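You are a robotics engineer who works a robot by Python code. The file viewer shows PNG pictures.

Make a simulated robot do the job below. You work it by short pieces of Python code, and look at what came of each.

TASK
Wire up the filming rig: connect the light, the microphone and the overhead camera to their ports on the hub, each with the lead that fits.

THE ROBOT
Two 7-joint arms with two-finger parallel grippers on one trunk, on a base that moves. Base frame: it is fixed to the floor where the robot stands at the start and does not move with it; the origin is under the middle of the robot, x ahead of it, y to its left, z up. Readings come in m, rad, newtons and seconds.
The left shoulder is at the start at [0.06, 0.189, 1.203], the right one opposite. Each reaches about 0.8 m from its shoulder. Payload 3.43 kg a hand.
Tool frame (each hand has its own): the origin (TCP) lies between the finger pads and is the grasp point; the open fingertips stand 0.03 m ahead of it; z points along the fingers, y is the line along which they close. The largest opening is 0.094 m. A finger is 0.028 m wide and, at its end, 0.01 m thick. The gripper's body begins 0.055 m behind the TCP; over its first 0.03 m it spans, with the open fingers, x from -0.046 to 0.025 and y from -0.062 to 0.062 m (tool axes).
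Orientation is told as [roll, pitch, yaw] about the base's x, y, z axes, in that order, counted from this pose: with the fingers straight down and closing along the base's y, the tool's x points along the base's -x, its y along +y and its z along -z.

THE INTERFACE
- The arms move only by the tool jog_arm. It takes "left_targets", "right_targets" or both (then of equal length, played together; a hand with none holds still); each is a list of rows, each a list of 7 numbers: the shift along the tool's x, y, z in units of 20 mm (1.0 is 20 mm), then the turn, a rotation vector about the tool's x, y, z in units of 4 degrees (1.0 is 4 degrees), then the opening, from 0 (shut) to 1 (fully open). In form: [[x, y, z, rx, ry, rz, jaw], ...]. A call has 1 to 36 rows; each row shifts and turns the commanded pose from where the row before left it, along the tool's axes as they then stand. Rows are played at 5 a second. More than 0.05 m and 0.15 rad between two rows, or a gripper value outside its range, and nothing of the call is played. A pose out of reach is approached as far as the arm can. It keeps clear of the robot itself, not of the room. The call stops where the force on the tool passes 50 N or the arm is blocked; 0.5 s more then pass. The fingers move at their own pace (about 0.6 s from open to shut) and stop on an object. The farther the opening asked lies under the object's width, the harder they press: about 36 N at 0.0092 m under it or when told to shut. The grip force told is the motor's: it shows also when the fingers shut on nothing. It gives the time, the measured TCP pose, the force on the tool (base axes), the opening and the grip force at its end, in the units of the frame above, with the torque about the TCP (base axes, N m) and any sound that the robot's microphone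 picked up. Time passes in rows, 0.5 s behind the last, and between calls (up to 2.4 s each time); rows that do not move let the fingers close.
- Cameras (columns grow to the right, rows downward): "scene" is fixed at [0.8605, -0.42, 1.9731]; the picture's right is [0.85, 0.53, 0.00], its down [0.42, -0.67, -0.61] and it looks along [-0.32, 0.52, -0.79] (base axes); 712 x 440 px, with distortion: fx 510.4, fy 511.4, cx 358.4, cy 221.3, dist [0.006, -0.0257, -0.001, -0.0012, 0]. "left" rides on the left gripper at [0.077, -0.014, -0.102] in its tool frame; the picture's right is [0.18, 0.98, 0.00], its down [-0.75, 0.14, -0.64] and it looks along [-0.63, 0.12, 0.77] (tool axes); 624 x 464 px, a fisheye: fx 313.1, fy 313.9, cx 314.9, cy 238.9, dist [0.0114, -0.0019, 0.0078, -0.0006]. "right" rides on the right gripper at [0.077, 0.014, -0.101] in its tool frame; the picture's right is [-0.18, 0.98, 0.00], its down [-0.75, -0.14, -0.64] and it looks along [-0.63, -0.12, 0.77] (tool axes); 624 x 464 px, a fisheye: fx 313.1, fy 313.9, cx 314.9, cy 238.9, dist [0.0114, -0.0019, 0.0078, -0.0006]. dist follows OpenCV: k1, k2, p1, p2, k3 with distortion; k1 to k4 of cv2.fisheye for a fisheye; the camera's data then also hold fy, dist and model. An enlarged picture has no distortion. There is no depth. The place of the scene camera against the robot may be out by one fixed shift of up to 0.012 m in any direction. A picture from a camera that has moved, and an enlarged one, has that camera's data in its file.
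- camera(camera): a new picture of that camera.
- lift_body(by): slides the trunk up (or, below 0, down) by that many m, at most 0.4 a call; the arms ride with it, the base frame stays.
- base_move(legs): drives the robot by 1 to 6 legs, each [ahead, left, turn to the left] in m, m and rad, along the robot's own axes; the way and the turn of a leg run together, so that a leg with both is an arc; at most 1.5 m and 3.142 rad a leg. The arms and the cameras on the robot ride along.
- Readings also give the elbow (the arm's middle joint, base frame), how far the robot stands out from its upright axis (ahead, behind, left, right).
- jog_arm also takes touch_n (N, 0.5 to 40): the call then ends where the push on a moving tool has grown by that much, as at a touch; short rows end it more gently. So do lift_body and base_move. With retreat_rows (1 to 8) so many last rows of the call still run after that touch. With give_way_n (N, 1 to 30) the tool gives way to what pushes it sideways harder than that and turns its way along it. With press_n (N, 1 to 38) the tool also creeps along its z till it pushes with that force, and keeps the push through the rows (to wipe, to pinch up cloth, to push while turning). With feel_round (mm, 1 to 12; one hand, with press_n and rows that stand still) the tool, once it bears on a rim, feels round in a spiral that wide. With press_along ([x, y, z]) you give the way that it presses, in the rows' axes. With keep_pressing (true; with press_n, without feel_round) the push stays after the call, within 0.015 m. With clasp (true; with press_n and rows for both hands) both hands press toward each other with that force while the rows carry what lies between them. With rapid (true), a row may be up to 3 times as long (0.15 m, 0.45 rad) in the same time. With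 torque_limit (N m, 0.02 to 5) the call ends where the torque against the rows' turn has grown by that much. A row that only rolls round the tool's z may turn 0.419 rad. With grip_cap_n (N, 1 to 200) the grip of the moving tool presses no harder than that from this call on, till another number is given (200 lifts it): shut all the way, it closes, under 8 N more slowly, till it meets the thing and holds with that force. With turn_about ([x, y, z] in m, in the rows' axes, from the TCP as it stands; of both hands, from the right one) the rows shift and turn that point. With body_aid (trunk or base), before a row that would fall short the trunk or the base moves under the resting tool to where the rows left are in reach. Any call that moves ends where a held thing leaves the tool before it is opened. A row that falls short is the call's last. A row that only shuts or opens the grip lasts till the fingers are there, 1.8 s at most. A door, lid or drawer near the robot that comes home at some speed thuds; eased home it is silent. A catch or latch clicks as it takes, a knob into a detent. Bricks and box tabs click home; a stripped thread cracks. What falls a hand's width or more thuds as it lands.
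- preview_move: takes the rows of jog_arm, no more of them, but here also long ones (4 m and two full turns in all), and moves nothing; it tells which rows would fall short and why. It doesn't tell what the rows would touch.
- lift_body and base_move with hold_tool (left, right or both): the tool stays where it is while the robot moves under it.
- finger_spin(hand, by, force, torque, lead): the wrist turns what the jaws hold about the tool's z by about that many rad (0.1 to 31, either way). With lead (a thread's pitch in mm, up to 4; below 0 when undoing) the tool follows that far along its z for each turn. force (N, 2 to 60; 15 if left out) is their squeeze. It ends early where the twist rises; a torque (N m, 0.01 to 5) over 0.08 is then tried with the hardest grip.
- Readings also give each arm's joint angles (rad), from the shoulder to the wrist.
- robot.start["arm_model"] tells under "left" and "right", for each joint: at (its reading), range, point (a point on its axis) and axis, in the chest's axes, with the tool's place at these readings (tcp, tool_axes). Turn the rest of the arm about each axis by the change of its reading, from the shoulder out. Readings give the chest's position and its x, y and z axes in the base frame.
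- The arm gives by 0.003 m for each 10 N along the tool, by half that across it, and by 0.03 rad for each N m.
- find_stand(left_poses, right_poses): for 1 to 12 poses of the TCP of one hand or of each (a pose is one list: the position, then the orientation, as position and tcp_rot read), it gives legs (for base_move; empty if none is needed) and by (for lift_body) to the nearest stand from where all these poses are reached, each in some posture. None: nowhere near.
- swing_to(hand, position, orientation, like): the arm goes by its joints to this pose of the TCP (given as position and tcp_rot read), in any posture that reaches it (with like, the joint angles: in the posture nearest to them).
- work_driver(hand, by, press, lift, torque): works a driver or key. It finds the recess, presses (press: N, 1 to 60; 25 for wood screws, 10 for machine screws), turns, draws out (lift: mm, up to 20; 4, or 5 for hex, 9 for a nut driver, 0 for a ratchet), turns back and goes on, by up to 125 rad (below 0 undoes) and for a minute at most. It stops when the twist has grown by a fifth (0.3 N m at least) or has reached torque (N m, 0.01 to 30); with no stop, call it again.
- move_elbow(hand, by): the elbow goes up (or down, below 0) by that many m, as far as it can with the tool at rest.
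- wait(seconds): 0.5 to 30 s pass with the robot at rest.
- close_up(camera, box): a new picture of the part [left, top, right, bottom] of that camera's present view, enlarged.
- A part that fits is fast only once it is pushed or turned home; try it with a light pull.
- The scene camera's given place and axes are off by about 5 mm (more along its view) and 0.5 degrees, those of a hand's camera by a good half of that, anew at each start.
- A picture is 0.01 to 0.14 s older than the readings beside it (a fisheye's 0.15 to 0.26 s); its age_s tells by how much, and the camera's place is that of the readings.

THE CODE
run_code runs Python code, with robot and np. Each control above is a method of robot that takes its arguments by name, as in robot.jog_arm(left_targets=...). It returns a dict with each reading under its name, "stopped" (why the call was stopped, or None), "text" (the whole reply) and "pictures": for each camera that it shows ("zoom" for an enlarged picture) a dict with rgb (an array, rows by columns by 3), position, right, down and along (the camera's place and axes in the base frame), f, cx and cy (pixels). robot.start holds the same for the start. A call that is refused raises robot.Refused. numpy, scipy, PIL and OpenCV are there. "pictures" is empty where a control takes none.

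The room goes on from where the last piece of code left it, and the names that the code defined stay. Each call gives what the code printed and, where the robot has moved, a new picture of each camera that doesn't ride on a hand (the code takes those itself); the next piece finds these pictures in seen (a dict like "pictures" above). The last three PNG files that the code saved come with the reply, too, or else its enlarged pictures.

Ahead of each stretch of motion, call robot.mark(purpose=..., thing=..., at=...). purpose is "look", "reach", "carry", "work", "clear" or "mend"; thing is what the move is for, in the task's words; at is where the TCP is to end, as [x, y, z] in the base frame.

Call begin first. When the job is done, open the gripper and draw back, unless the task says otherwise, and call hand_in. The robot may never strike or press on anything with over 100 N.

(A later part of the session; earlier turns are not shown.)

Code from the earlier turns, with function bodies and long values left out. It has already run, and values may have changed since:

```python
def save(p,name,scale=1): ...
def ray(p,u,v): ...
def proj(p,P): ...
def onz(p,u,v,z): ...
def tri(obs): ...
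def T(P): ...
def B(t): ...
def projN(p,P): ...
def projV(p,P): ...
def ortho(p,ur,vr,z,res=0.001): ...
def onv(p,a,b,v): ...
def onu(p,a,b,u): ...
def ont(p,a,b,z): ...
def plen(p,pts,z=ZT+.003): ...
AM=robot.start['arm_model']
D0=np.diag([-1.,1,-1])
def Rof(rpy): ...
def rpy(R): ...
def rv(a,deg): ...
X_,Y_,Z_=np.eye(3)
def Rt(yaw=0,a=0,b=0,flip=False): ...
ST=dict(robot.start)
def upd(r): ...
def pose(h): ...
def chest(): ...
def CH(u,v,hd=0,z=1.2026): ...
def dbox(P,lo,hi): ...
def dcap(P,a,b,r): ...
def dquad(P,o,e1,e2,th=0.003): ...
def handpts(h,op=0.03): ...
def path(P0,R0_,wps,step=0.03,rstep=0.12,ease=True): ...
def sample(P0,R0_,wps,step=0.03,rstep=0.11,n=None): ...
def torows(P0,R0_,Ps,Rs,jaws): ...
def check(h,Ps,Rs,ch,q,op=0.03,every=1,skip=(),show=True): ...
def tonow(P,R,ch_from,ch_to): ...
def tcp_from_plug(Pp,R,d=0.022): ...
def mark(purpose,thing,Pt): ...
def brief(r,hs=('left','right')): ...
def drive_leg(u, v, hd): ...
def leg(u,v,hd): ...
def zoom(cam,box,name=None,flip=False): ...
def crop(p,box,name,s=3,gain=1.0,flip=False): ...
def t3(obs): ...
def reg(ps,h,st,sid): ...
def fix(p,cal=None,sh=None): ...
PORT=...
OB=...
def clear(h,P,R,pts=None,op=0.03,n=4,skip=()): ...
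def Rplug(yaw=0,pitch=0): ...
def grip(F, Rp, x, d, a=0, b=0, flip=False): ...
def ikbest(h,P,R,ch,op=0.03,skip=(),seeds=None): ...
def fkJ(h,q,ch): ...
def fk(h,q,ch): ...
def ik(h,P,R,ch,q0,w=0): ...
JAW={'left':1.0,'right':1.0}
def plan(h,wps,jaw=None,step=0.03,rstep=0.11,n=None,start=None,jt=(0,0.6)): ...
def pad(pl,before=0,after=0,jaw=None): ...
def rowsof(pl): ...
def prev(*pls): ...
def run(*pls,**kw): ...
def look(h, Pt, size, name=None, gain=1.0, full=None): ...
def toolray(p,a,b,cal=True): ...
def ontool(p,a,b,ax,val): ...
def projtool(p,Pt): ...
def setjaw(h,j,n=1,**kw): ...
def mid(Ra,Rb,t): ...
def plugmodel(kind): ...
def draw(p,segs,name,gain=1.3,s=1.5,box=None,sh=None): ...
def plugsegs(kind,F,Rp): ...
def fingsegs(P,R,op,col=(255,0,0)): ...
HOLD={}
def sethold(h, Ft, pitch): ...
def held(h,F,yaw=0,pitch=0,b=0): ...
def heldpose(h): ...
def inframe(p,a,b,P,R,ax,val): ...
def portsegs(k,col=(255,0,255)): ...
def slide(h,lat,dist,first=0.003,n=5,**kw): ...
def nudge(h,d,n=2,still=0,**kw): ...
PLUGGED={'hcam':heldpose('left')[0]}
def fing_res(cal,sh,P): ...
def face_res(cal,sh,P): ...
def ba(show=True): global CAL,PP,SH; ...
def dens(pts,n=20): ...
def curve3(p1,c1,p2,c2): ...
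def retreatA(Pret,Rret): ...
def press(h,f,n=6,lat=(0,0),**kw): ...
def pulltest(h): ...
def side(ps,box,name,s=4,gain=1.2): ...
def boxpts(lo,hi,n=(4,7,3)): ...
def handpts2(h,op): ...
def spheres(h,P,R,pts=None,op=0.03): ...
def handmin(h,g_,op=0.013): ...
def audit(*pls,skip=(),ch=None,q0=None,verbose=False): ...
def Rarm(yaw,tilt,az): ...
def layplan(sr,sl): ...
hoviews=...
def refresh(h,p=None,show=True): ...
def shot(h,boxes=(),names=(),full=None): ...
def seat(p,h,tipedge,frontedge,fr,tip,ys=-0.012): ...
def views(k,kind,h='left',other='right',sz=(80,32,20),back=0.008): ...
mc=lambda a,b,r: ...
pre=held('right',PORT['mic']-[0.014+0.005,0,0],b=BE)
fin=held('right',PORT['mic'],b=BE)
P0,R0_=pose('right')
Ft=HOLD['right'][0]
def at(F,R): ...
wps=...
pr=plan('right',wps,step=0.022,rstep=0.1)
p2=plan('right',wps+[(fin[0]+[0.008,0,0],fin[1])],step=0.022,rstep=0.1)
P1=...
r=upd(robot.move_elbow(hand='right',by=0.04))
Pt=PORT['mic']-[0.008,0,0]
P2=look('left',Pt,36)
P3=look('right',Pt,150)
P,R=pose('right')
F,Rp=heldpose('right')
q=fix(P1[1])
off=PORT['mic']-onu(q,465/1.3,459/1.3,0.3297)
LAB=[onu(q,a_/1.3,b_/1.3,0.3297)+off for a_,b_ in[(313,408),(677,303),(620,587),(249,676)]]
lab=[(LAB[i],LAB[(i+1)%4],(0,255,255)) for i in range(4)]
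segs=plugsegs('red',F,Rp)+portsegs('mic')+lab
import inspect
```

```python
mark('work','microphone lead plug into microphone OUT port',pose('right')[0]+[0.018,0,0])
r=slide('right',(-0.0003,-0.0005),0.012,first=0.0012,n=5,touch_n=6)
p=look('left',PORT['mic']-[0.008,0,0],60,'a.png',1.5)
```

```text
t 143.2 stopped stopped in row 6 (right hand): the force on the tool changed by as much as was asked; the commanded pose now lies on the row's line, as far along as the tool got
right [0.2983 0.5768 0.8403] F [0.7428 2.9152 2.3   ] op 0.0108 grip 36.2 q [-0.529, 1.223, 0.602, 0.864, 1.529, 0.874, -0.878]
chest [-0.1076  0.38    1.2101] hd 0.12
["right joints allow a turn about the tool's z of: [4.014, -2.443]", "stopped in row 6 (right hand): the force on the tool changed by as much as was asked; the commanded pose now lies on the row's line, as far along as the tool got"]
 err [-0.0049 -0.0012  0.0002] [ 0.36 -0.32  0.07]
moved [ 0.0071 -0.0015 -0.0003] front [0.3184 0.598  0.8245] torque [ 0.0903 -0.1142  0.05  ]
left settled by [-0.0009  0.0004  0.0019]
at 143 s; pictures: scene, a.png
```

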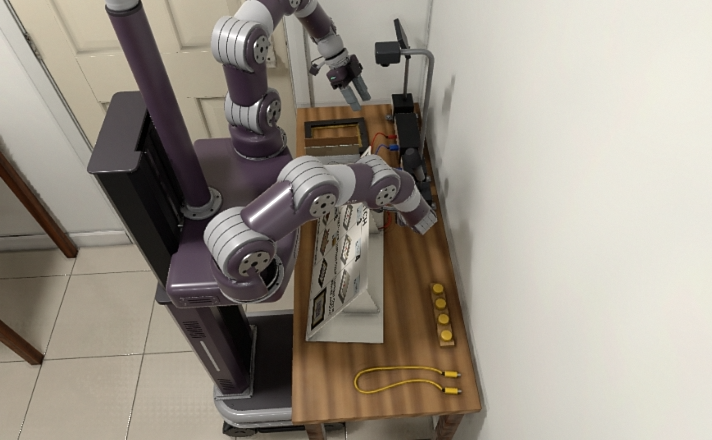

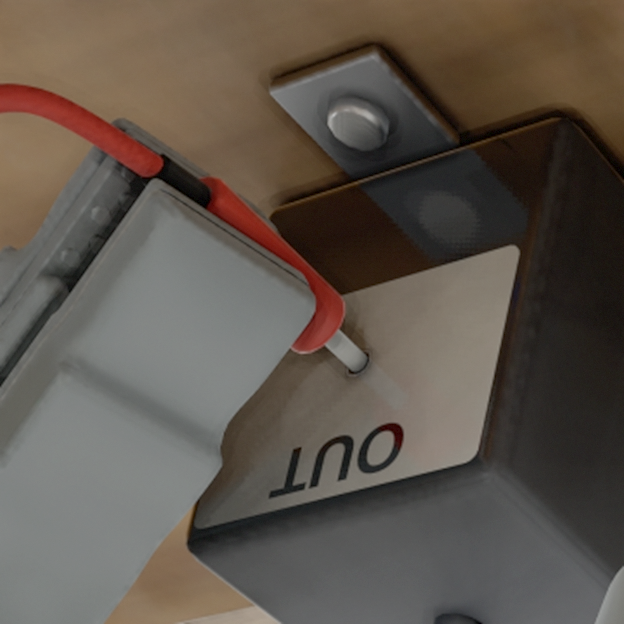

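```python
r=press('right',18,3,lat=(0.0005,0.0004),feel_round=2)
p=look('left',PORT['mic']-[0.008,0,0],60,'a.png',1.5)
```

```text
t 146.6 stopped stopped in row 3 (right hand): it sank and bears again, or is held from two sides; the commanded pose is now the measured one
right [0.3118 0.5759 0.8429] F [-4.707   0.3075  4.9   ] op 0.0108 grip 36.4 q [-0.511, 1.319, 0.475, 0.808, 1.361, 0.923, -0.689]
chest [-0.1087  0.3792  1.2109] hd 0.11
["right joints allow a turn about the tool's z of: [3.665, -2.443]", 'the right tool went since the first touch: [0.0088, 0.006, 0.0018]', 'heard: snap', 'stopped in row 3 (right hand): it sank and bears again, or is held from two sides; the commanded pose is now the measured one']
moved [ 0.0135 -0.0009  0.0026] front [0.3301 0.5973 0.8253] torque [ 0.0867 -0.1363 -0.02  ]
left settled by [-0.0006 -0.0002  0.0003]
at 147 s; pictures: scene, a.png
```

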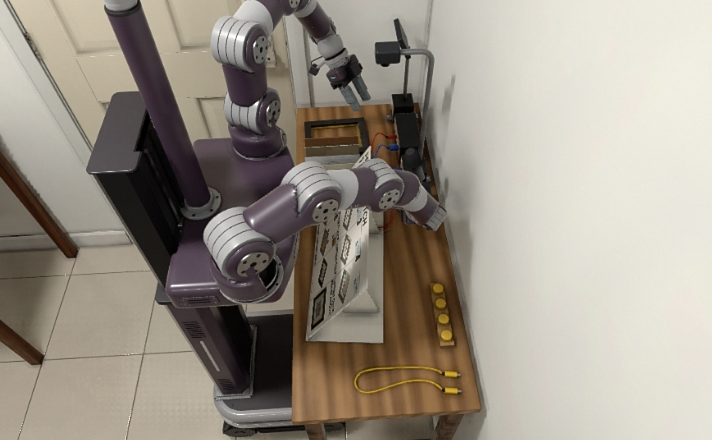

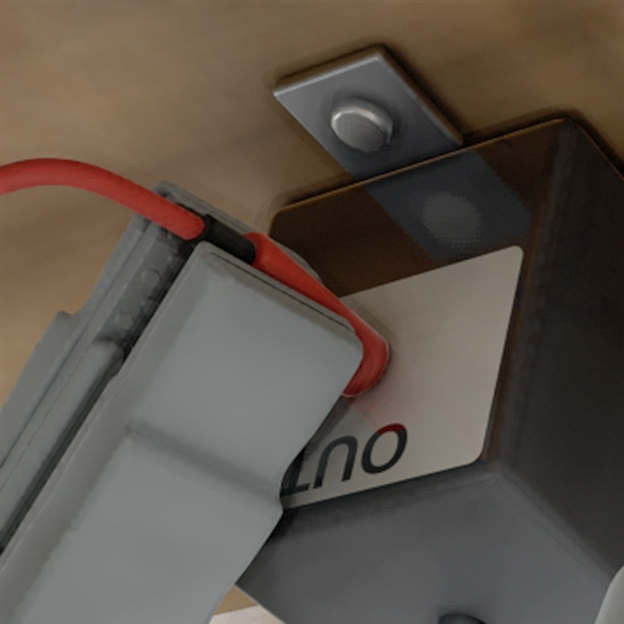

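```python
PLUGGED['mic']=heldpose('right')[0]
r=nudge('right',(-0.0025,0,0.0004),3,2)
p=look('left',PORT['mic']-[0.008,0,0],60,'a.png',1.5)
```

```text
t 147.7 stopped None
right [0.3118 0.576  0.8428] F [-0.7465 -0.6948  1.7   ] op 0.0108 grip 35.2 q [-0.511, 1.312, 0.482, 0.813, 1.367, 0.92, -0.696]
chest [-0.1078  0.3802  1.2106] hd 0.12
["right joints allow a turn about the tool's z of: [3.665, -2.443]"]
moved [-0.0001  0.0001 -0.0001] front [0.3301 0.5974 0.8253]
at 148 s; pictures: scene, a.png
```

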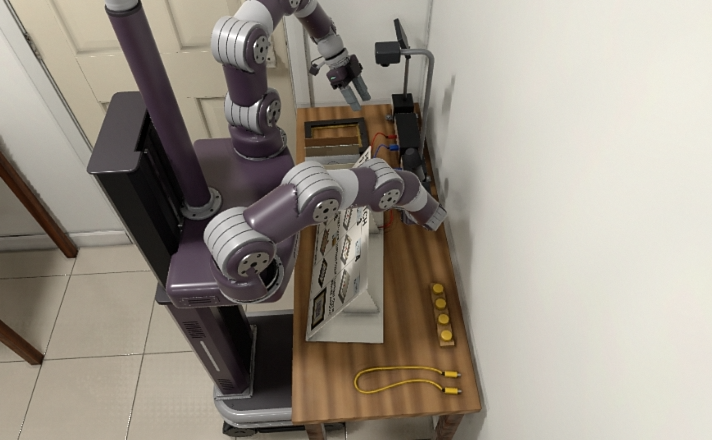

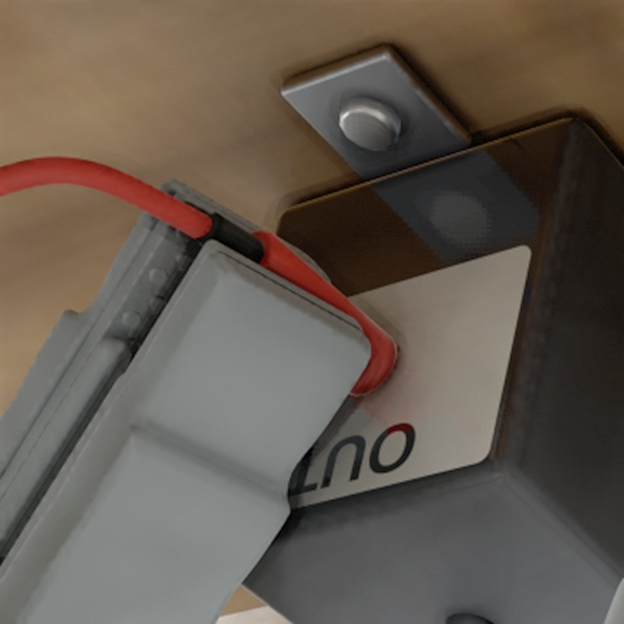

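```python
r=nudge('right',(-0.0018,0,0.0002),2,2)
p=look('left',PORT['mic']-[0.008,0,0],60,'a.png',1.5)
```

```text
t 148.6 stopped None
right [0.3116 0.5761 0.8429] F [ 5.1159  0.2606 -0.6   ] op 0.0108 grip 35.9 q [-0.515, 1.3, 0.49, 0.82, 1.374, 0.913, -0.702]
chest [-0.1082  0.3797  1.2104] hd 0.12
["right joints allow a turn about the tool's z of: [3.665, -2.443]"]
moved [-0.0002  0.0001  0.0001] front [0.33   0.5974 0.8254]
left settled by [0.0016 0.0004 0.0006]
at 149 s; pictures: scene, a.png
```

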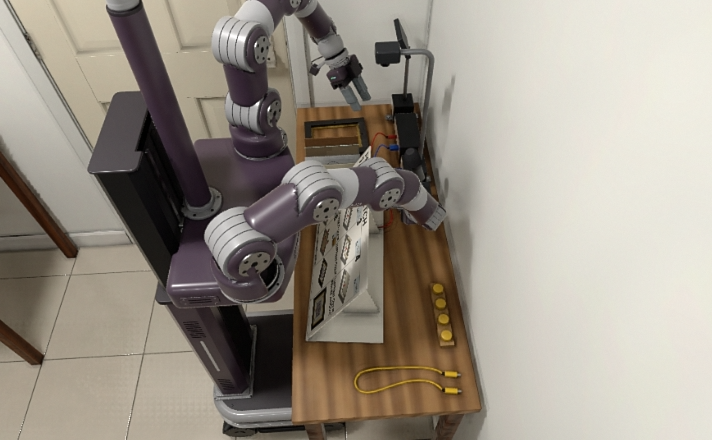

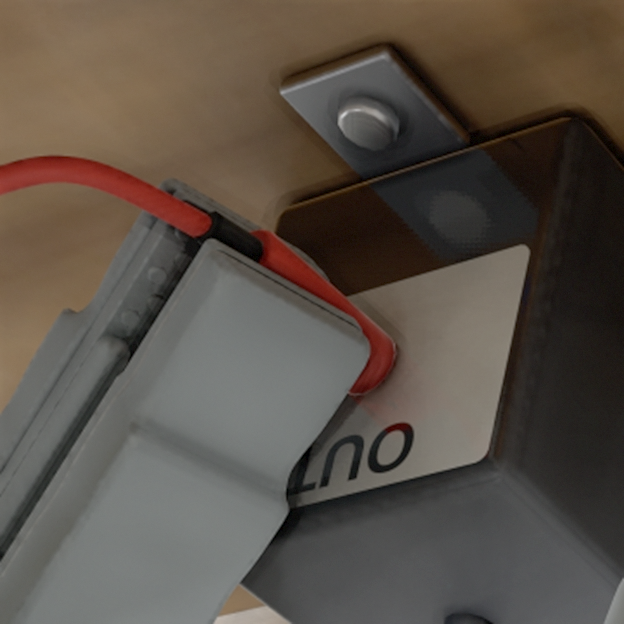

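```python
ps=look('scene',(0.33,0.07,0.786),110,'a.png',1.1)
ps2=look('scene',(0.375,0.062,0.786),50,'b.png',1.1)
print({k:v for k,v in ST.items() if 'stand' in k or 'robot' in k})
print(AM['left']['_rg'].T, AM['right']['_rg'].T)
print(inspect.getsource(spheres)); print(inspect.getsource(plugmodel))
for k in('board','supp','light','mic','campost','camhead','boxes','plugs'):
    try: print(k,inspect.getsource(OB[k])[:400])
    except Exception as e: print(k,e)
```

```text
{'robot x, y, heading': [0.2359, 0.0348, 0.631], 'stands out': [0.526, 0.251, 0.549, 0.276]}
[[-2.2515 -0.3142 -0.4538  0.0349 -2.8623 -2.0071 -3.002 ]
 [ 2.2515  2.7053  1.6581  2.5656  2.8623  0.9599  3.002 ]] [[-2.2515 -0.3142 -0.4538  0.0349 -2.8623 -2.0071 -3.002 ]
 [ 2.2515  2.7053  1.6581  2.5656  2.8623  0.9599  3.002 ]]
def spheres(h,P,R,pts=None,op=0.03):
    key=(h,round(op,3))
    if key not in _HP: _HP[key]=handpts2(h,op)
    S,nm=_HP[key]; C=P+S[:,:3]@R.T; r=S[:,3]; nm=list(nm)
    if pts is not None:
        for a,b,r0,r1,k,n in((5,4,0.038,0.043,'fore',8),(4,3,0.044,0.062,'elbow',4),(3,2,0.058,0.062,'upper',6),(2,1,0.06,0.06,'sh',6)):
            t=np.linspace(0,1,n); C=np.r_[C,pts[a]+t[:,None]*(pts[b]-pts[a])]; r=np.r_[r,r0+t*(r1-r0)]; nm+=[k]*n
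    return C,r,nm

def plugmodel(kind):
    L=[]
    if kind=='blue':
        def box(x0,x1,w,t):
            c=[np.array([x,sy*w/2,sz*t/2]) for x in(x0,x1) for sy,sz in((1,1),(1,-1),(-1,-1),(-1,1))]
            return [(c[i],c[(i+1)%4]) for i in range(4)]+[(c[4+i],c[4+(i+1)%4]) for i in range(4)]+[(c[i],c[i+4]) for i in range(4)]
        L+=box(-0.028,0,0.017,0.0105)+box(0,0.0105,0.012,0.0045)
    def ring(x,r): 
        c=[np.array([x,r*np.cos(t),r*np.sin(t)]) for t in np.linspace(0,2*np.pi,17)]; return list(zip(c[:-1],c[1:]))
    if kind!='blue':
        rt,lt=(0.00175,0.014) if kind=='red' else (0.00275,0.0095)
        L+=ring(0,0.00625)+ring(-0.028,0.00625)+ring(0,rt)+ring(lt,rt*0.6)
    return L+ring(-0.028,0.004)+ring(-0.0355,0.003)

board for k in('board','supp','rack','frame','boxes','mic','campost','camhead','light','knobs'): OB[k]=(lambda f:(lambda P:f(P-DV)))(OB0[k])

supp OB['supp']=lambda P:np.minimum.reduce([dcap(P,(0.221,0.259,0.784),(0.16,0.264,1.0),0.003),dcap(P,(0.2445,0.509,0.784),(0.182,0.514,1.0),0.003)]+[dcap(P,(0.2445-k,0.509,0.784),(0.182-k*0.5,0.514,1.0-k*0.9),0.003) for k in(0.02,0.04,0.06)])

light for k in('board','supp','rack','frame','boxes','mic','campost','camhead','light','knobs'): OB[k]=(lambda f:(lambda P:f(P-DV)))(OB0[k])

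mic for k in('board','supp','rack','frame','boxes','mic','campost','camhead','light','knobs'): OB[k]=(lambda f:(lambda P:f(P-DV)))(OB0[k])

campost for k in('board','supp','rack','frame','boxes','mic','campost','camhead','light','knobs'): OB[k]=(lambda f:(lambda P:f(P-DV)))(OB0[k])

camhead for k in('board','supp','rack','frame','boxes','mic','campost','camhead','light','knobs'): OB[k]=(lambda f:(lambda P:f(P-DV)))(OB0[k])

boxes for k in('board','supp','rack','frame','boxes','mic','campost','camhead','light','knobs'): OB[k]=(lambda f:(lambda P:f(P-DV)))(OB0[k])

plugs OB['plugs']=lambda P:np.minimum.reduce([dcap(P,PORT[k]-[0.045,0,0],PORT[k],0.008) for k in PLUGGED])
at 149 s; pictures: a.png, b.png
```

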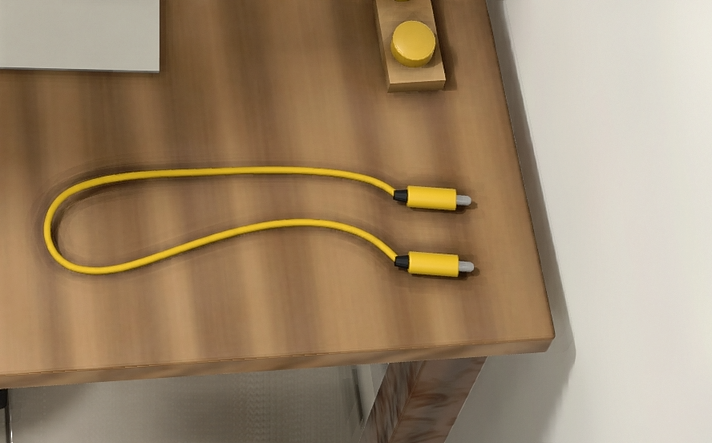

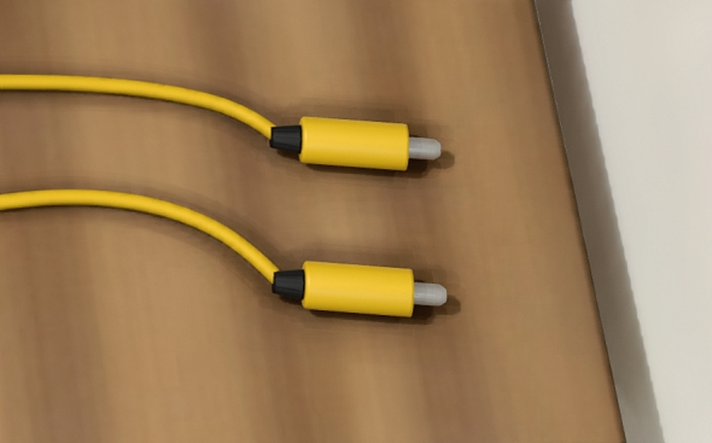

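```python
print(ps2['rgb'].shape)
q=fix(ps2)
Y={}
for k,(f,rr) in dict(y1=((408,147),(301,141)),y2=((413,293),(304,286))).items():
    F=ont(q,*f,0.7863); Rr=ont(q,*rr,0.7863); d=F-Rr; Y[k]=(F,np.degrees(np.arctan2(d[1],d[0]))); print(k,F,Rr,np.linalg.norm(d),Y[k][1])
q=fix(ps)
print('board plate corner',ont(q,160,70,0.783),'knob strip',ont(q,390,90,0.78),ont(q,445,88,0.78),'loop',ont(q,46,230,0.782),'table corner',ont(q,555,338,0.78))
```

```text
(443, 712, 3)
y1 [0.3912 0.08   0.7863] [0.3628 0.0835 0.7863] 0.02860599206148457 -7.001998954612334
y2 [0.3854 0.0409 0.7863] [0.3571 0.0446 0.7863] 0.028557887467263624 -7.402504278905342
board plate corner [0.2244 0.1739 0.783 ] knob strip [0.3645 0.153  0.78  ] [0.3985 0.1521 0.78  ] loop [0.1482 0.0787 0.782 ] table corner [ 0.4343 -0.0016  0.78  ]
at 149 s; pictures: none, as the robot has not moved
```

```python
import itertools,time
ch=chest(); t0=time.time()
def marg(h,q): rg=AM[h]['_rg']; return float(np.minimum(q-rg[:,0],rg[:,1]-q).min())
def sol(h,P,R,ch,seeds,op=0.03):
    best=None
    for s in seeds:
        q,e,er=ik(h,P,R,ch,np.array(s,float))
        if e<0.001 and er<0.01:
            c=clear(h,P,R,fk(h,q,ch)[2],op,1)[0]; sc=min(c[0]*5,marg(h,q))
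            if best is None or sc>best[0]: best=(sc,q,c)
    return best
print('left q',ST['left_joint angles'])
sl=[ST['left_joint angles'],[0,0.8,0.4,1.2,0,0.3,0],[0.3,1.0,0.6,1.0,-1.2,0.5,0.8]]
sr=[ST['right_joint angles'],[0,0.8,0.4,1.6,0,0.3,0],[-0.3,0.8,0.6,1.6,1.2,0.5,-0.8]]
res=[]
for u,v,z in itertools.product((0.2,0.26,0.31),(0.12,0.18,0.24,0.30),(1.02,1.1)):
    for yaw,pit,hb in itertools.product((-30,-12,8),(20,38),(46,58)):
        HFx=np.array([u,v,z]); Rp=Rplug(yaw,pit)
        a_=grip(HFx,Rp,0.003,0.026,0,hb-90); b_=grip(HFx,Rp,-0.028,0.0225,6,hb)
        if clear('left',*b_,None,0.04,1)[0][0]<0.03 or clear('right',*a_,None,0.04,1)[0][0]<0.03: continue
        L=sol('left',*b_,ch,sl[:2])
        if L is None: continue
        Rr=sol('right',*a_,ch,sr[:2])
        if Rr is None: continue
        d=np.linalg.norm(HFx-Rp[:,0]*0.036-np.array([0.355,0.084,0.786]))
        res.append((round(min(L[0],Rr[0]),2),round(d,3),(u,v,z,yaw,pit,hb),L[1].round(2),L[2],Rr[1].round(2),Rr[2]))
res.sort(key=lambda x:(x[1],-x[0]))
print(len(res),time.time()-t0)
for x in [x for x in res if x[0]>=0.12][:30]: print(x)
```

```text
left q [1.087, 0.014, 1.131, 1.37, 0.766, 0.86, -2.271]
45 2.8753156661987305
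(0.12, np.float64(0.315), (0.31, 0.12, 1.1, -12, 20, 58), array([-0.66,  0.16,  1.16,  1.08,  1.8 ,  0.71, -1.2 ]), (0.064, 'board', 'cam'), array([ 0.58,  0.03,  0.63,  1.81,  0.94,  0.84, -1.18]), (0.117, 'wall', 'fing'))
(0.15, np.float64(0.328), (0.31, 0.18, 1.1, -12, 20, 58), array([-0.53,  0.05,  1.2 ,  1.24,  1.76,  0.81, -1.28]), (0.064, 'board', 'cam'), array([ 0.41, -0.09,  0.69,  1.89,  1.04,  0.73, -1.14]), (0.117, 'wall', 'fing'))
(0.13, np.float64(0.331), (0.31, 0.18, 1.1, -30, 20, 46), array([-0.51,  0.26,  0.82,  1.33,  1.34,  0.83, -1.14]), (0.084, 'board', 'cam'), array([ 0.49, -0.18,  0.84,  1.95,  1.41,  0.77, -1.3 ]), (0.108, 'board', 'cam'))
(0.12, np.float64(0.347), (0.31, 0.24, 1.1, 8, 20, 58), array([-0.55, -0.11,  1.13,  1.66,  2.35,  0.73, -1.67]), (0.052, 'board', 'body'), array([ 0.26,  0.06,  0.57,  1.85,  0.94,  0.84, -1.21]), (0.101, 'wall', 'motor'))
(0.13, np.float64(0.377), (0.31, 0.3, 1.1, 8, 20, 58), array([-0.36, -0.19,  1.15,  1.76,  2.16,  0.82, -1.64]), (0.049, 'board', 'body'), array([ 0.07,  0.01,  0.61,  1.87,  1.03,  0.74, -1.13]), (0.101, 'wall', 'motor'))
(0.15, np.float64(0.383), (0.31, 0.3, 1.1, -12, 20, 46), array([-0.29, -0.09,  0.99,  1.67,  1.57,  0.75, -1.37]), (0.078, 'board', 'body'), array([ 0.14, -0.17,  0.86,  1.88,  1.41,  0.75, -1.26]), (0.101, 'board', 'body'))
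at 149 s; pictures: none, as the robot has not moved
```

```python
res=[]
for u,v,z in itertools.product((0.29,0.31,0.33),(0.15,0.19,0.23),(1.03,1.06,1.09)):
    for yaw,pit,hb in itertools.product((-35,-25,-15,-5),(0,10,20),(40,46,52,58)):
        HFx=np.array([u,v,z]); Rp=Rplug(yaw,pit)
        a_=grip(HFx,Rp,0.003,0.026,0,hb-90); b_=grip(HFx,Rp,-0.028,0.0225,6,hb)
        if clear('left',*b_,None,0.04,1)[0][0]<0.03 or clear('right',*a_,None,0.04,1)[0][0]<0.03: continue
        L=sol('left',*b_,ch,[[-0.5,0.1,1,1.3,1.5,0.8,-1.2]])
        if L is None: continue
        Rr=sol('right',*a_,ch,[[0.4,-0.1,0.7,1.9,1.1,0.7,-1.2]])
        if Rr is None: continue
        d=np.linalg.norm(HFx-Rp[:,0]*0.036-np.array([0.355,0.084,0.786]))
        res.append((round(min(L[0],Rr[0]),2),round(float(d),3),(u,v,z,yaw,pit,hb),L[1].round(2),L[2],Rr[1].round(2),Rr[2]))
res.sort(key=lambda x:(-x[0],x[1]))
print(len(res))
for x in res[:25]: print(x)
```

```text
588
(0.2, 0.302, (0.29, 0.19, 1.06, -15, 20, 52), array([-0.56,  0.06,  1.2 ,  1.32,  1.8 ,  0.75, -1.4 ]), (0.039, 'board', 'cam'), array([ 0.47, -0.08,  0.85,  1.91,  1.27,  0.76, -1.42]), (0.081, 'board', 'cam'))
(0.18, 0.292, (0.33, 0.19, 1.06, -15, 20, 52), array([-0.5 ,  0.21,  1.1 ,  1.22,  1.69,  0.77, -1.32]), (0.036, 'board', 'cam'), array([ 0.41,  0.04,  0.8 ,  1.79,  1.26,  0.75, -1.33]), (0.081, 'board', 'cam'))
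(0.18, 0.293, (0.33, 0.19, 1.06, -25, 20, 46), array([-0.49,  0.28,  0.98,  1.2 ,  1.43,  0.78, -1.2 ]), (0.049, 'board', 'cam'), array([ 0.44, -0.02,  0.89,  1.81,  1.46,  0.78, -1.42]), (0.069, 'board', 'cam'))
(0.18, 0.3, (0.29, 0.19, 1.06, -5, 20, 58), array([-0.59, -0.01,  1.34,  1.31,  2.09,  0.77, -1.53]), (0.036, 'board', 'body'), array([ 0.42, -0.04,  0.78,  1.88,  1.1 ,  0.73, -1.36]), (0.09, 'board', 'cam'))
(0.18, 0.317, (0.33, 0.19, 1.09, -5, 20, 58), array([-0.53,  0.06,  1.19,  1.27,  1.92,  0.75, -1.37]), (0.054, 'board', 'cam'), array([ 0.37,  0.04,  0.66,  1.79,  1.  ,  0.78, -1.17]), (0.094, 'wall', 'motor'))
(0.18, 0.319, (0.33, 0.19, 1.09, -15, 20, 52), array([-0.5 ,  0.15,  1.05,  1.27,  1.63,  0.76, -1.23]), (0.065, 'board', 'cam'), array([ 0.41, -0.01,  0.73,  1.82,  1.18,  0.78, -1.22]), (0.098, 'wall', 'fing'))
(0.18, 0.321, (0.31, 0.19, 1.09, -5, 20, 58), array([-0.56, -0.01,  1.24,  1.32,  1.97,  0.75, -1.41]), (0.056, 'board', 'cam'), array([ 0.39, -0.02,  0.68,  1.85,  1.01,  0.78, -1.21]), (0.114, 'wall', 'motor'))
(0.18, 0.323, (0.31, 0.19, 1.09, -15, 20, 52), array([-0.53,  0.07,  1.1 ,  1.32,  1.68,  0.75, -1.27]), (0.063, 'board', 'cam'), array([ 0.44, -0.07,  0.75,  1.88,  1.18,  0.78, -1.26]), (0.107, 'board', 'cam'))
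(0.18, 0.327, (0.29, 0.19, 1.09, -5, 20, 58), array([-0.59, -0.08,  1.28,  1.37,  2.03,  0.74, -1.45]), (0.051, 'board', 'body'), array([ 0.42, -0.08,  0.7 ,  1.91,  1.02,  0.78, -1.25]), (0.1, 'board', 'fing'))
(0.17, 0.296, (0.31, 0.19, 1.06, -15, 20, 52), array([-0.53,  0.14,  1.15,  1.27,  1.74,  0.76, -1.36]), (0.033, 'board', 'cam'), array([ 0.44, -0.02,  0.83,  1.85,  1.27,  0.76, -1.38]), (0.079, 'board', 'cam'))
(0.17, 0.298, (0.31, 0.19, 1.06, -25, 20, 46), array([-0.51,  0.21,  1.03,  1.25,  1.48,  0.76, -1.25]), (0.042, 'board', 'cam'), array([ 0.47, -0.08,  0.92,  1.87,  1.46,  0.79, -1.46]), (0.069, 'board', 'cam'))
(0.17, 0.307, (0.33, 0.23, 1.06, -5, 20, 52), array([-0.47,  0.02,  1.24,  1.33,  1.9 ,  0.7 , -1.43]), (0.033, 'board', 'cam'), array([ 0.31,  0.08,  0.78,  1.75,  1.19,  0.79, -1.33]), (0.079, 'board', 'cam'))
(0.17, 0.311, (0.31, 0.23, 1.06, -5, 20, 52), array([-0.5 , -0.06,  1.29,  1.37,  1.95,  0.69, -1.47]), (0.039, 'board', 'cam'), array([ 0.33,  0.02,  0.8 ,  1.81,  1.2 ,  0.79, -1.37]), (0.075, 'board', 'cam'))
(0.17, 0.317, (0.29, 0.23, 1.06, -5, 20, 52), array([-0.53, -0.14,  1.34,  1.42,  2.01,  0.69, -1.51]), (0.034, 'board', 'body'), array([ 0.35, -0.04,  0.83,  1.88,  1.21,  0.79, -1.41]), (0.076, 'board', 'cam'))
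(0.17, 0.32, (0.33, 0.19, 1.09, -25, 20, 46), array([-0.49,  0.23,  0.94,  1.24,  1.37,  0.79, -1.12]), (0.077, 'board', 'cam'), array([ 0.44, -0.07,  0.81,  1.86,  1.38,  0.79, -1.31]), (0.097, 'wall', 'fing'))
(0.17, 0.328, (0.29, 0.19, 1.09, -15, 20, 52), array([-0.56,  0.  ,  1.15,  1.37,  1.73,  0.73, -1.31]), (0.066, 'board', 'cam'), array([ 0.47, -0.12,  0.77,  1.95,  1.19,  0.79, -1.3 ]), (0.096, 'board', 'fing'))
(0.16, 0.271, (0.33, 0.19, 1.03, -15, 10, 52), array([-0.49,  0.36,  0.99,  1.19,  1.54,  0.8 , -1.09]), (0.034, 'board', 'cam'), array([ 0.4 ,  0.22,  0.73,  1.71,  1.1 ,  0.78, -1.12]), (0.076, 'board', 'cam'))
(0.16, 0.282, (0.29, 0.19, 1.03, -15, 10, 52), array([-0.54,  0.22,  1.09,  1.29,  1.65,  0.77, -1.18]), (0.032, 'board', 'cam'), array([ 0.45,  0.1 ,  0.79,  1.83,  1.13,  0.77, -1.22]), (0.07, 'board', 'cam'))
(0.16, 0.288, (0.29, 0.15, 1.06, -5, 20, 58), array([-0.69,  0.07,  1.31,  1.2 ,  2.15,  0.7 , -1.5 ]), (0.038, 'board', 'cam'), array([ 0.54,  0.02,  0.75,  1.83,  1.01,  0.8 , -1.37]), (0.094, 'board', 'fing'))
(0.16, 0.303, (0.29, 0.19, 1.06, -25, 20, 46), array([-0.54,  0.14,  1.08,  1.31,  1.53,  0.75, -1.29]), (0.041, 'board', 'cam'), array([ 0.51, -0.13,  0.94,  1.93,  1.46,  0.8 , -1.5 ]), (0.073, 'board', 'cam'))
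(0.16, 0.306, (0.29, 0.19, 1.06, -5, 10, 58), array([-0.57,  0.06,  1.2 ,  1.35,  1.91,  0.77, -1.25]), (0.041, 'board', 'body'), array([ 0.39,  0.1 ,  0.64,  1.84,  0.88,  0.8 , -1.05]), (0.092, 'board', 'fing'))
(0.16, 0.317, (0.29, 0.15, 1.09, -15, 20, 58), array([-0.61,  0.13,  1.14,  1.25,  1.81,  0.8 , -1.33]), (0.056, 'board', 'cam'), array([ 0.53, -0.1 ,  0.71,  1.93,  1.06,  0.74, -1.23]), (0.106, 'board', 'fing'))
(0.16, 0.324, (0.31, 0.19, 1.09, -25, 20, 46), array([-0.51,  0.15,  0.98,  1.3 ,  1.42,  0.77, -1.16]), (0.071, 'board', 'cam'), array([ 0.47, -0.12,  0.83,  1.92,  1.38,  0.8 , -1.35]), (0.098, 'board', 'cam'))
(0.15, 0.267, (0.29, 0.15, 1.03, -5, 10, 58), array([-0.66,  0.21,  1.2 ,  1.2 ,  2.01,  0.73, -1.29]), (0.03, 'board', 'cam'), array([ 0.5 ,  0.2 ,  0.68,  1.75,  0.85,  0.81, -1.15]), (0.091, 'board', 'fing'))
(0.15, 0.278, (0.31, 0.19, 1.03, -25, 10, 46), array([-0.51,  0.37,  0.91,  1.22,  1.31,  0.81, -1.01]), (0.04, 'board', 'cam'), array([ 0.47,  0.11,  0.85,  1.8 ,  1.33,  0.8 , -1.28]), (0.058, 'board', 'cam'))
at 149 s; pictures: none, as the robot has not moved
```

```python
HF2=np.array([0.31,0.19,1.07]); HR2=Rplug(-15,18); HB2=51
AL=4
F2,yw2=Y['y2']; g2=grip(F2,Rplug(yw2),0.003,0.0258,AL,0)
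pre2=(g2[0]-g2[1][:,2]*0.05,g2[1])
print('grasp clear',clear('right',*g2,None,0.03,3), ikbest('right',*g2,chest(),skip=('table',))[:2])
b2=grip(HF2,HR2,-0.029,0.0225,6,HB2); a2=grip(HF2,HR2,0.003,0.0258,AL,HB2-90)
print('b2',b2[0],b2[1][:,2],'a2',a2[0],a2[1][:,2])
P,R=pose('right')
def outplan():
    P,R=pose('right'); P1=P+[0.0012,0,0]
    wps=[(P-R[:,2]*0.03,R),((0.335,0.51,0.905),Rt(0,-4,-44)),((0.35,0.39,0.975),Rt(-3,8,-25)),((0.36,0.22,0.985),Rt(-6,14,-6)),((0.378,0.085,0.93),Rt(-7,8,0)),pre2]
    return plan('right',wps,step=0.03,rstep=0.11)
JAW['right']=0.3
pr=outplan(); audit(pr,verbose=True); JAW['right']=0.0
```

```text
grasp clear [(0.001, 'table', 'fing'), (0.014, 'wall', 'motor'), (0.082, 'knobs', 'fing')] [([(0.014, 'wall', 'motor'), (0.082, 'knobs', 'fing'), (0.162, 'board', 'fore')], array([ 0.34,  1.19,  0.28,  1.27,  0.05,  0.34, -0.25])), ([(0.014, 'wall', 'motor'), (0.082, 'knobs', 'fing'), (0.161, 'board', 'fore')], array([ 0.34,  1.17,  0.32,  1.24,  0.05,  0.34, -0.25]))]
b2 [0.2815 0.2156 1.0737] [ 0.0828 -0.8223 -0.5629] a2 [0.3009 0.1757 1.0894] [ 0.458   0.5272 -0.7158]
0 [0.314 0.566 0.85 ] [-0.49  1.27  0.5   0.84  1.36  0.93 -0.71] 0.000 [(0.003, 'boxes', 'fing'), (0.011, 'plugs', 'fing')]
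1 [0.32  0.549 0.865] [-0.45  1.19  0.54  0.91  1.35  0.92 -0.73] 0.000 [(0.003, 'boxes', 'fing'), (0.028, 'plugs', 'fing')]
2 [0.328 0.53  0.885] [-0.43  1.04  0.6   1.02  1.36  0.83 -0.77] 0.000 [(0.021, 'boxes', 'fing'), (0.031, 'mic', 'fing')]
3 [0.335 0.511 0.904] [-0.42  0.9   0.66  1.11  1.38  0.75 -0.81] 0.000 [(0.038, 'mic', 'fing'), (0.042, 'boxes', 'fing')]
4 [0.339 0.489 0.921] [-0.4   0.79  0.68  1.2   1.35  0.67 -0.8 ] 0.000 [(0.036, 'board', 'cam'), (0.057, 'mic', 'fing')]
5 [0.342 0.466 0.939] [-0.37  0.69  0.69  1.29  1.31  0.6  -0.77] 0.000 [(0.031, 'board', 'cam'), (0.057, 'wall', 'motor')]
6 [0.345 0.442 0.955] [-0.35  0.6   0.69  1.38  1.26  0.53 -0.74] 0.000 [(0.028, 'board', 'cam'), (0.057, 'wall', 'motor')]
7 [0.348 0.417 0.968] [-0.33  0.53  0.68  1.46  1.2   0.46 -0.71] 0.000 [(0.031, 'board', 'cam'), (0.057, 'wall', 'motor')]
8 [0.35  0.391 0.975] [-0.3   0.48  0.67  1.53  1.15  0.39 -0.68] 0.000 [(0.033, 'board', 'cam'), (0.057, 'wall', 'motor')]
9 [0.352 0.365 0.978] [-0.26  0.46  0.64  1.58  1.07  0.35 -0.65] 0.000 [(0.037, 'board', 'cam'), (0.056, 'wall', 'motor')]
10 [0.353 0.337 0.98 ] [-0.22  0.45  0.61  1.63  0.99  0.31 -0.61] 0.000 [(0.039, 'board', 'cam'), (0.056, 'wall', 'motor')]
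11 [0.355 0.309 0.982] [-0.18  0.45  0.57  1.69  0.9   0.28 -0.57] 0.000 [(0.042, 'board', 'cam'), (0.055, 'wall', 'motor')]
12 [0.356 0.28  0.984] [-0.13  0.46  0.52  1.74  0.8   0.24 -0.52] 0.000 [(0.044, 'board', 'cam'), (0.054, 'wall', 'motor')]
13 [0.358 0.252 0.985] [-0.09  0.48  0.46  1.8   0.68  0.19 -0.46] 0.000 [(0.046, 'board', 'cam'), (0.054, 'wall', 'motor')]
14 [0.36  0.224 0.985] [-0.04  0.52  0.37  1.86  0.54  0.15 -0.36] 0.000 [(0.047, 'board', 'cam'), (0.053, 'wall', 'motor')]
15 [0.362 0.197 0.983] [ 0.02  0.57  0.31  1.88  0.42  0.17 -0.31] 0.000 [(0.049, 'wall', 'motor'), (0.053, 'board', 'cam')]
16 [0.366 0.169 0.976] [ 0.09  0.62  0.28  1.85  0.33  0.19 -0.28] 0.000 [(0.044, 'wall', 'motor'), (0.059, 'board', 'cam')]
17 [0.37  0.141 0.965] [ 0.15  0.68  0.26  1.81  0.25  0.22 -0.27] 0.000 [(0.038, 'wall', 'motor'), (0.066, 'board', 'cam')]
18 [0.374 0.115 0.951] [ 0.2   0.74  0.24  1.76  0.18  0.24 -0.24] 0.000 [(0.033, 'wall', 'motor'), (0.078, 'board', 'cam')]
19 [0.377 0.093 0.936] [ 0.24  0.81  0.22  1.7   0.1   0.27 -0.21] 0.000 [(0.028, 'wall', 'motor'), (0.091, 'board', 'cam')]
20 [0.379 0.074 0.92 ] [ 0.28  0.87  0.21  1.64  0.07  0.29 -0.22] 0.000 [(0.024, 'wall', 'motor'), (0.101, 'knobs', 'fing')]
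21 [0.381 0.058 0.897] [ 0.31  0.96  0.21  1.56  0.06  0.32 -0.24] 0.000 [(0.021, 'wall', 'motor'), (0.086, 'table', 'fing')]
22 [0.383 0.047 0.874] [ 0.33  1.04  0.2   1.49  0.05  0.34 -0.25] 0.000 [(0.018, 'wall', 'motor'), (0.064, 'table', 'fing')]
23 [0.383 0.041 0.862] [ 0.34  1.08  0.19  1.45  0.05  0.35 -0.25] 0.000 [(0.017, 'wall', 'motor'), (0.051, 'table', 'fing')]
right rows 24 ikerr 0.0001 dq 0.15 j6 0.15..0.93 end q [ 0.34  1.08  0.19  1.45  0.05  0.35 -0.25] [(0.003, 'boxes', 'fing', 0), (0.011, 'plugs', 'fing', 0), (0.017, 'wall', 'motor', 23), (0.023, 'mic', 'body', 0), (0.028, 'board', 'cam', 6)]
at 149 s; pictures: none, as the robot has not moved
```

```python
def outplan():
    P,R=pose('right'); P1=P-[0.0005,0,0]; zz=R[:,2].copy(); zz[0]=0.0; zz/=np.linalg.norm(zz)
    wps=[(P1-zz*0.03,R),((0.328,0.515,0.9),Rt(0,-5,-45)),((0.352,0.39,0.975),Rt(-3,6,-25)),((0.36,0.22,0.985),Rt(-6,12,-6)),((0.376,0.085,0.93),Rt(-7,8,0)),pre2]
    pl=plan('right',wps,step=0.03,rstep=0.11,start=(P1,R)); pl['P0']=P
    pl['Ps']=np.r_[[P,P],pl['Ps']]; pl['Rs']=np.r_[[R,R],pl['Rs']]; n=len(pl['Ps']); pl['J']=np.r_[[0.27]*6,np.linspace(0.27,0.33,n-6)]; return pl
pr=outplan(); n=len(pr['Ps'])
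WAIT2=(b2[0]-b2[1][:,2]*0.11+[-0.005,0,0.0],b2[1])
Pl,Rl=pose('left')
pl=plan('left',[((0.185,0.67,1.10),mid(Rl,b2[1],0.3)),((0.225,0.48,1.145),mid(Rl,b2[1],0.7)),WAIT2],jaw=0.38,n=n-7); pl=pad(pl,before=7)
audit(pl,pr); audit(pl,verbose=True); prev(pl,pr)
```

```text
left rows 26 ikerr 0.0001 dq 0.13 j6 0.86..0.93 end q [-0.31  0.12  0.59  1.9   1.56  0.86 -1.37] [(0.027, 'camhead', 'wrist', 15), (0.043, 'board', 'fing', 15), (0.073, 'campost', 'wrist', 15), (0.086, 'rack', 'fing', 0), (0.107, 'supp', 'fing', 17)]
right rows 26 ikerr 0.0001 dq 0.15 j6 0.21..0.92 end q [ 0.34  1.04  0.28  1.39  0.05  0.36 -0.25] [(0.003, 'boxes', 'fing', 0), (0.005, 'plugs', 'fing', 0), (0.015, 'mic', 'body', 0), (0.017, 'wall', 'motor', 25), (0.027, 'table', 'fing', 0)]
arm-arm (np.float64(0.169), 'fing', 'elbow', 25)
0 [0.203 0.817 1.029] [ 1.08  0.02  1.13  1.36  0.77  0.86 -2.27] 0.000 [(0.086, 'rack', 'fing'), (0.125, 'camhead', 'motor')]
1 [0.203 0.817 1.029] [ 1.08  0.02  1.13  1.36  0.77  0.86 -2.27] 0.000 [(0.086, 'rack', 'fing'), (0.125, 'camhead', 'motor')]
2 [0.203 0.817 1.029] [ 1.08  0.02  1.13  1.36  0.77  0.86 -2.27] 0.000 [(0.086, 'rack', 'fing'), (0.125, 'camhead', 'motor')]
3 [0.203 0.817 1.029] [ 1.08  0.02  1.13  1.36  0.77  0.86 -2.27] 0.000 [(0.086, 'rack', 'fing'), (0.125, 'camhead', 'motor')]
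4 [0.203 0.817 1.029] [ 1.08  0.02  1.13  1.36  0.77  0.86 -2.27] 0.000 [(0.086, 'rack', 'fing'), (0.125, 'camhead', 'motor')]
5 [0.203 0.817 1.029] [ 1.08  0.02  1.13  1.36  0.77  0.86 -2.27] 0.000 [(0.086, 'rack', 'fing'), (0.125, 'camhead', 'motor')]
6 [0.203 0.817 1.029] [ 1.08  0.02  1.13  1.36  0.77  0.86 -2.27] 0.000 [(0.086, 'rack', 'fing'), (0.125, 'camhead', 'motor')]
7 [0.199 0.805 1.036] [ 1.07 -0.02  1.13  1.41  0.76  0.87 -2.24] 0.000 [(0.094, 'rack', 'fing'), (0.115, 'camhead', 'motor')]
8 [0.194 0.782 1.049] [ 1.05 -0.1   1.12  1.49  0.74  0.89 -2.19] 0.000 [(0.096, 'camhead', 'motor'), (0.107, 'rack', 'fing')]
9 [0.19  0.754 1.064] [ 1.02 -0.18  1.11  1.58  0.72  0.92 -2.12] 0.000 [(0.078, 'camhead', 'motor'), (0.117, 'board', 'fing')]
10 [0.187 0.727 1.078] [ 0.97 -0.23  1.05  1.69  0.72  0.93 -2.06] 0.000 [(0.062, 'camhead', 'motor'), (0.094, 'board', 'fing')]
11 [0.185 0.699 1.09 ] [ 0.92 -0.24  0.95  1.82  0.73  0.93 -2.02] 0.000 [(0.048, 'camhead', 'motor'), (0.074, 'board', 'fing')]
12 [0.185 0.671 1.1  ] [ 0.86 -0.25  0.86  1.93  0.76  0.93 -1.96] 0.000 [(0.041, 'camhead', 'motor'), (0.061, 'board', 'fing')]
13 [0.187 0.642 1.109] [ 0.79 -0.23  0.77  2.03  0.79  0.93 -1.9 ] 0.000 [(0.033, 'camhead', 'motor'), (0.057, 'board', 'fing')]
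14 [0.191 0.613 1.119] [ 0.69 -0.22  0.68  2.11  0.83  0.93 -1.84] 0.000 [(0.029, 'camhead', 'motor'), (0.044, 'board', 'fing')]
15 [0.198 0.583 1.128] [ 0.59 -0.19  0.6   2.17  0.88  0.93 -1.76] 0.000 [(0.027, 'camhead', 'wrist'), (0.043, 'board', 'fing')]
16 [0.206 0.554 1.136] [ 0.48 -0.18  0.56  2.2   0.94  0.93 -1.68] 0.000 [(0.028, 'camhead', 'wrist'), (0.049, 'board', 'fing')]
17 [0.214 0.524 1.141] [ 0.37 -0.17  0.55  2.2   1.    0.93 -1.6 ] 0.000 [(0.033, 'camhead', 'fore'), (0.055, 'board', 'fing')]
18 [0.222 0.494 1.145] [ 0.26 -0.16  0.55  2.18  1.07  0.92 -1.54] 0.000 [(0.035, 'camhead', 'fore'), (0.06, 'board', 'fing')]
19 [0.228 0.465 1.145] [ 0.16 -0.13  0.55  2.16  1.15  0.91 -1.5 ] 0.000 [(0.046, 'camhead', 'fore'), (0.063, 'board', 'fing')]
20 [0.235 0.435 1.145] [ 0.06 -0.1   0.56  2.13  1.23  0.89 -1.47] 0.000 [(0.064, 'camhead', 'fore'), (0.066, 'board', 'fing')]
21 [0.243 0.405 1.144] [-0.04 -0.07  0.57  2.09  1.31  0.88 -1.44] 0.000 [(0.07, 'board', 'fing'), (0.085, 'camhead', 'fore')]
22 [0.25  0.375 1.143] [-0.13 -0.02  0.58  2.05  1.39  0.87 -1.42] 0.000 [(0.075, 'board', 'fing'), (0.109, 'camhead', 'fore')]
23 [0.257 0.345 1.141] [-0.21  0.03  0.59  1.99  1.47  0.86 -1.39] 0.000 [(0.08, 'board', 'fing'), (0.132, 'camhead', 'fore')]
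24 [0.264 0.32  1.138] [-0.27  0.09  0.59  1.93  1.53  0.86 -1.38] 0.000 [(0.084, 'board', 'fing'), (0.136, 'wall', 'motor')]
25 [0.267 0.306 1.136] [-0.31  0.12  0.59  1.9   1.56  0.86 -1.37] 0.000 [(0.086, 'board', 'fing'), (0.132, 'wall', 'motor')]
left rows 26 ikerr 0.0001 dq 0.13 j6 0.86..0.93 end q [-0.31  0.12  0.59  1.9   1.56  0.86 -1.37] [(0.027, 'camhead', 'wrist', 15), (0.043, 'board', 'fing', 15), (0.073, 'campost', 'wrist', 15), (0.086, 'rack', 'fing', 0), (0.107, 'supp', 'fing', 17)]
preview: every row is in reach
at 149 s; pictures: scene
```

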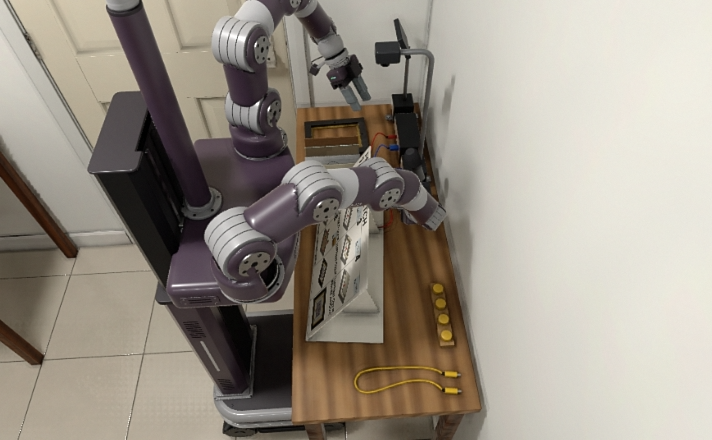

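```python
def score(pl,ch=None,q0=None,skip=()):
    ch=ch or chest(); h=pl['h']; q=np.array(ST[h+'_joint angles'] if q0 is None else q0); m=(9,); em=0; j6=-9; mg=9
    for P,R,j in zip(pl['Ps'],pl['Rs'],pl['J']):
        q,e,er=ik(h,P,R,ch,q); em=max(em,e+er*0.1); j6=max(j6,q[5]); mg=min(mg,marg(h,q)); c=clear(h,P,R,fk(h,q,ch)[2],max(j*0.094,0.012),1,skip)[0]; m=min(m,c)
    return m,round(em,4),round(float(j6),2),round(mg,2),q
rng=np.random.default_rng(0); out=[]
for i in range(250):
    w1=(np.array([0.19,0.67,1.10])+rng.uniform(-1,1,3)*[0.05,0.02,0.04], rv(Y_,-rng.uniform(0,25))@mid(Rl,b2[1],rng.uniform(0.1,0.4)))
    w2=(np.array([0.225,0.48,1.145])+rng.uniform(-1,1,3)*[0.05,0.02,0.03], rv(Y_,-rng.uniform(0,25))@mid(Rl,b2[1],rng.uniform(0.5,0.8)))
    p_=plan('left',[w1,w2,WAIT2],jaw=0.38,n=19); s=score(p_)
    if s[1]<0.001: out.append((s,w1,w2))
out.sort(key=lambda x:-min(x[0][0][0],0.05+(0.93-x[0][2])*0.2))
for o in out[:6]: print(o[0],o[1][0],o[1][1][:,2],o[2][0],o[2][1][:,2])
```

```text
((0.051, 'board', 'fing'), np.float64(0.0), 0.9, 0.03, array([-0.3053,  0.2605,  0.3427,  2.0581,  1.6067,  0.8628, -1.4423])) [0.1712 0.6803 1.0829] [ 0.6506 -0.3599 -0.6687] [0.188  0.4704 1.1672] [ 0.2922 -0.6617 -0.6905]
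((0.053, 'board', 'fing'), np.float64(0.0001), 0.93, 0.03, array([-0.3053,  0.24  ,  0.3786,  2.0362,  1.601 ,  0.8626, -1.4336])) [0.1499 0.6841 1.0944] [ 0.5941 -0.3847 -0.7064] [0.2146 0.4799 1.1448] [ 0.4323 -0.6636 -0.6106]
((0.057, 'camhead', 'body'), np.float64(0.0001), 0.93, 0.03, array([-0.3053,  0.2037,  0.4414,  1.9972,  1.5904,  0.8623, -1.4173])) [0.1465 0.6747 1.1252] [ 0.4707 -0.4363 -0.7669] [0.2053 0.4782 1.1545] [ 0.2393 -0.5925 -0.7692]
((0.049, 'board', 'fing'), np.float64(0.0001), 0.93, 0.03, array([-0.3053,  0.2338,  0.3894,  2.0295,  1.5993,  0.8625, -1.4309])) [0.1677 0.6782 1.1036] [ 0.4708 -0.4721 -0.7453] [0.1763 0.4665 1.1326] [ 0.3669 -0.6949 -0.6184]
((0.049, 'board', 'fing'), np.float64(0.0001), 0.93, 0.03, array([-0.3053,  0.1375,  0.5545,  1.9251,  1.5687,  0.862 , -1.384 ])) [0.1489 0.6791 1.0955] [ 0.3695 -0.4423 -0.8172] [0.2196 0.4834 1.1411] [ 0.3455 -0.6946 -0.631 ]
((0.048, 'camhead', 'body'), np.float64(0.0002), 0.93, 0.03, array([-0.3053,  0.3194,  0.2386,  2.1202,  1.621 ,  0.8635, -1.4644])) [0.1406 0.6788 1.1141] [ 0.5352 -0.4774 -0.6969] [0.2336 0.4646 1.1552] [ 0.2261 -0.615  -0.7554]
at 149 s; pictures: none, as the robot has not moved
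```

```python
o=out[0]
pl=pad(plan('left',[o[1],o[2],WAIT2],jaw=0.38,n=19),before=7); pr=outplan()
audit(pl,pr)
if prev(pl,pr):
    def cut(p,i,j):
        q=dict(p); q['Ps']=p['Ps'][i:j]; q['Rs']=p['Rs'][i:j]; q['J']=p['J'][i:j]
        if i>0: q['P0']=p['Ps'][i-1]; q['R0']=p['Rs'][i-1]
        return q
    mark('clear','microphone lead plug',pr['Ps'][4])
    r=run(cut(pr,0,5))
    p=look('left',PORT['mic']-[0.012,0,0],110,'a.png',1.5)
```

```text
left rows 26 ikerr 0.0000 dq 0.23 j6 0.80..0.90 end q [-0.31  0.26  0.34  2.06  1.61  0.86 -1.44] [(0.051, 'board', 'fing', 14), (0.062, 'camhead', 'body', 15), (0.086, 'rack', 'fing', 0), (0.109, 'supp', 'fing', 14), (0.113, 'campost', 'body', 15)]
right rows 26 ikerr 0.0001 dq 0.15 j6 0.21..0.92 end q [ 0.34  1.04  0.28  1.39  0.05  0.36 -0.25] [(0.003, 'boxes', 'fing', 0), (0.005, 'plugs', 'fing', 0), (0.015, 'mic', 'body', 0), (0.017, 'wall', 'motor', 25), (0.027, 'table', 'fing', 0)]
arm-arm (np.float64(0.169), 'fing', 'elbow', 25)
preview: every row is in reach
t 150.7 stopped None
right [0.3188 0.5308 0.8828] F [ 0.2404 -1.0355  0.2   ] op 0.0254 grip 0.1 q [-0.445, 1.011, 0.634, 1.038, 1.389, 0.826, -0.806]
chest [-0.1087  0.3797  1.2098] hd 0.13
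["right joints allow a turn about the tool's z of: [3.84, -2.618]"]
 err [-0.0017  0.0009 -0.0027] [0.01 0.37 0.3 ]
left settled by [ 0.0016 -0.      0.0003]
at 151 s; pictures: scene, a.png
```

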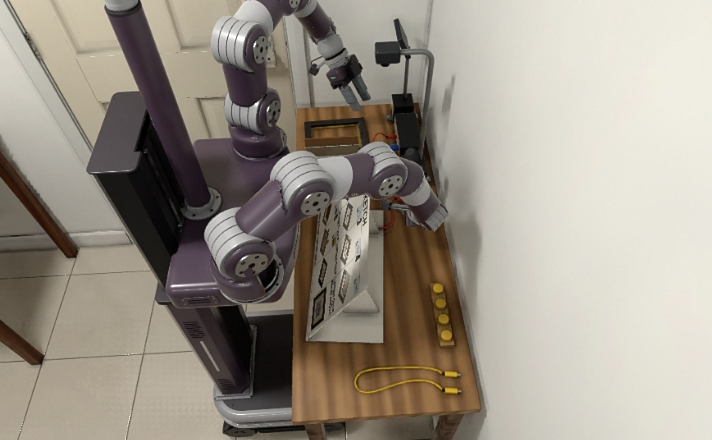

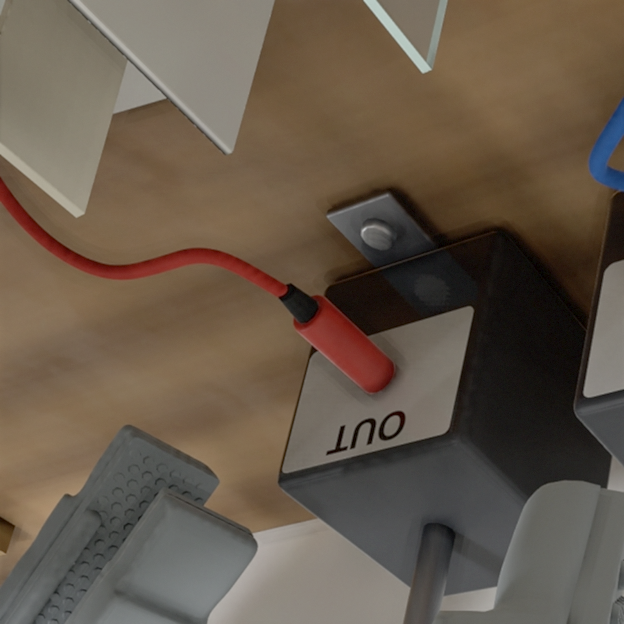

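```python
p=look('left',(0.28,0.56,0.86),260,'a.png',1.4); p=look('scene',(0.29,0.48,0.84),110,'b.png',1.2); shot('right',full='c.png')
```

```text
right settled by [0.0005 0.0008 0.0003]
at 151 s; pictures: a.png, b.png, c.png
```

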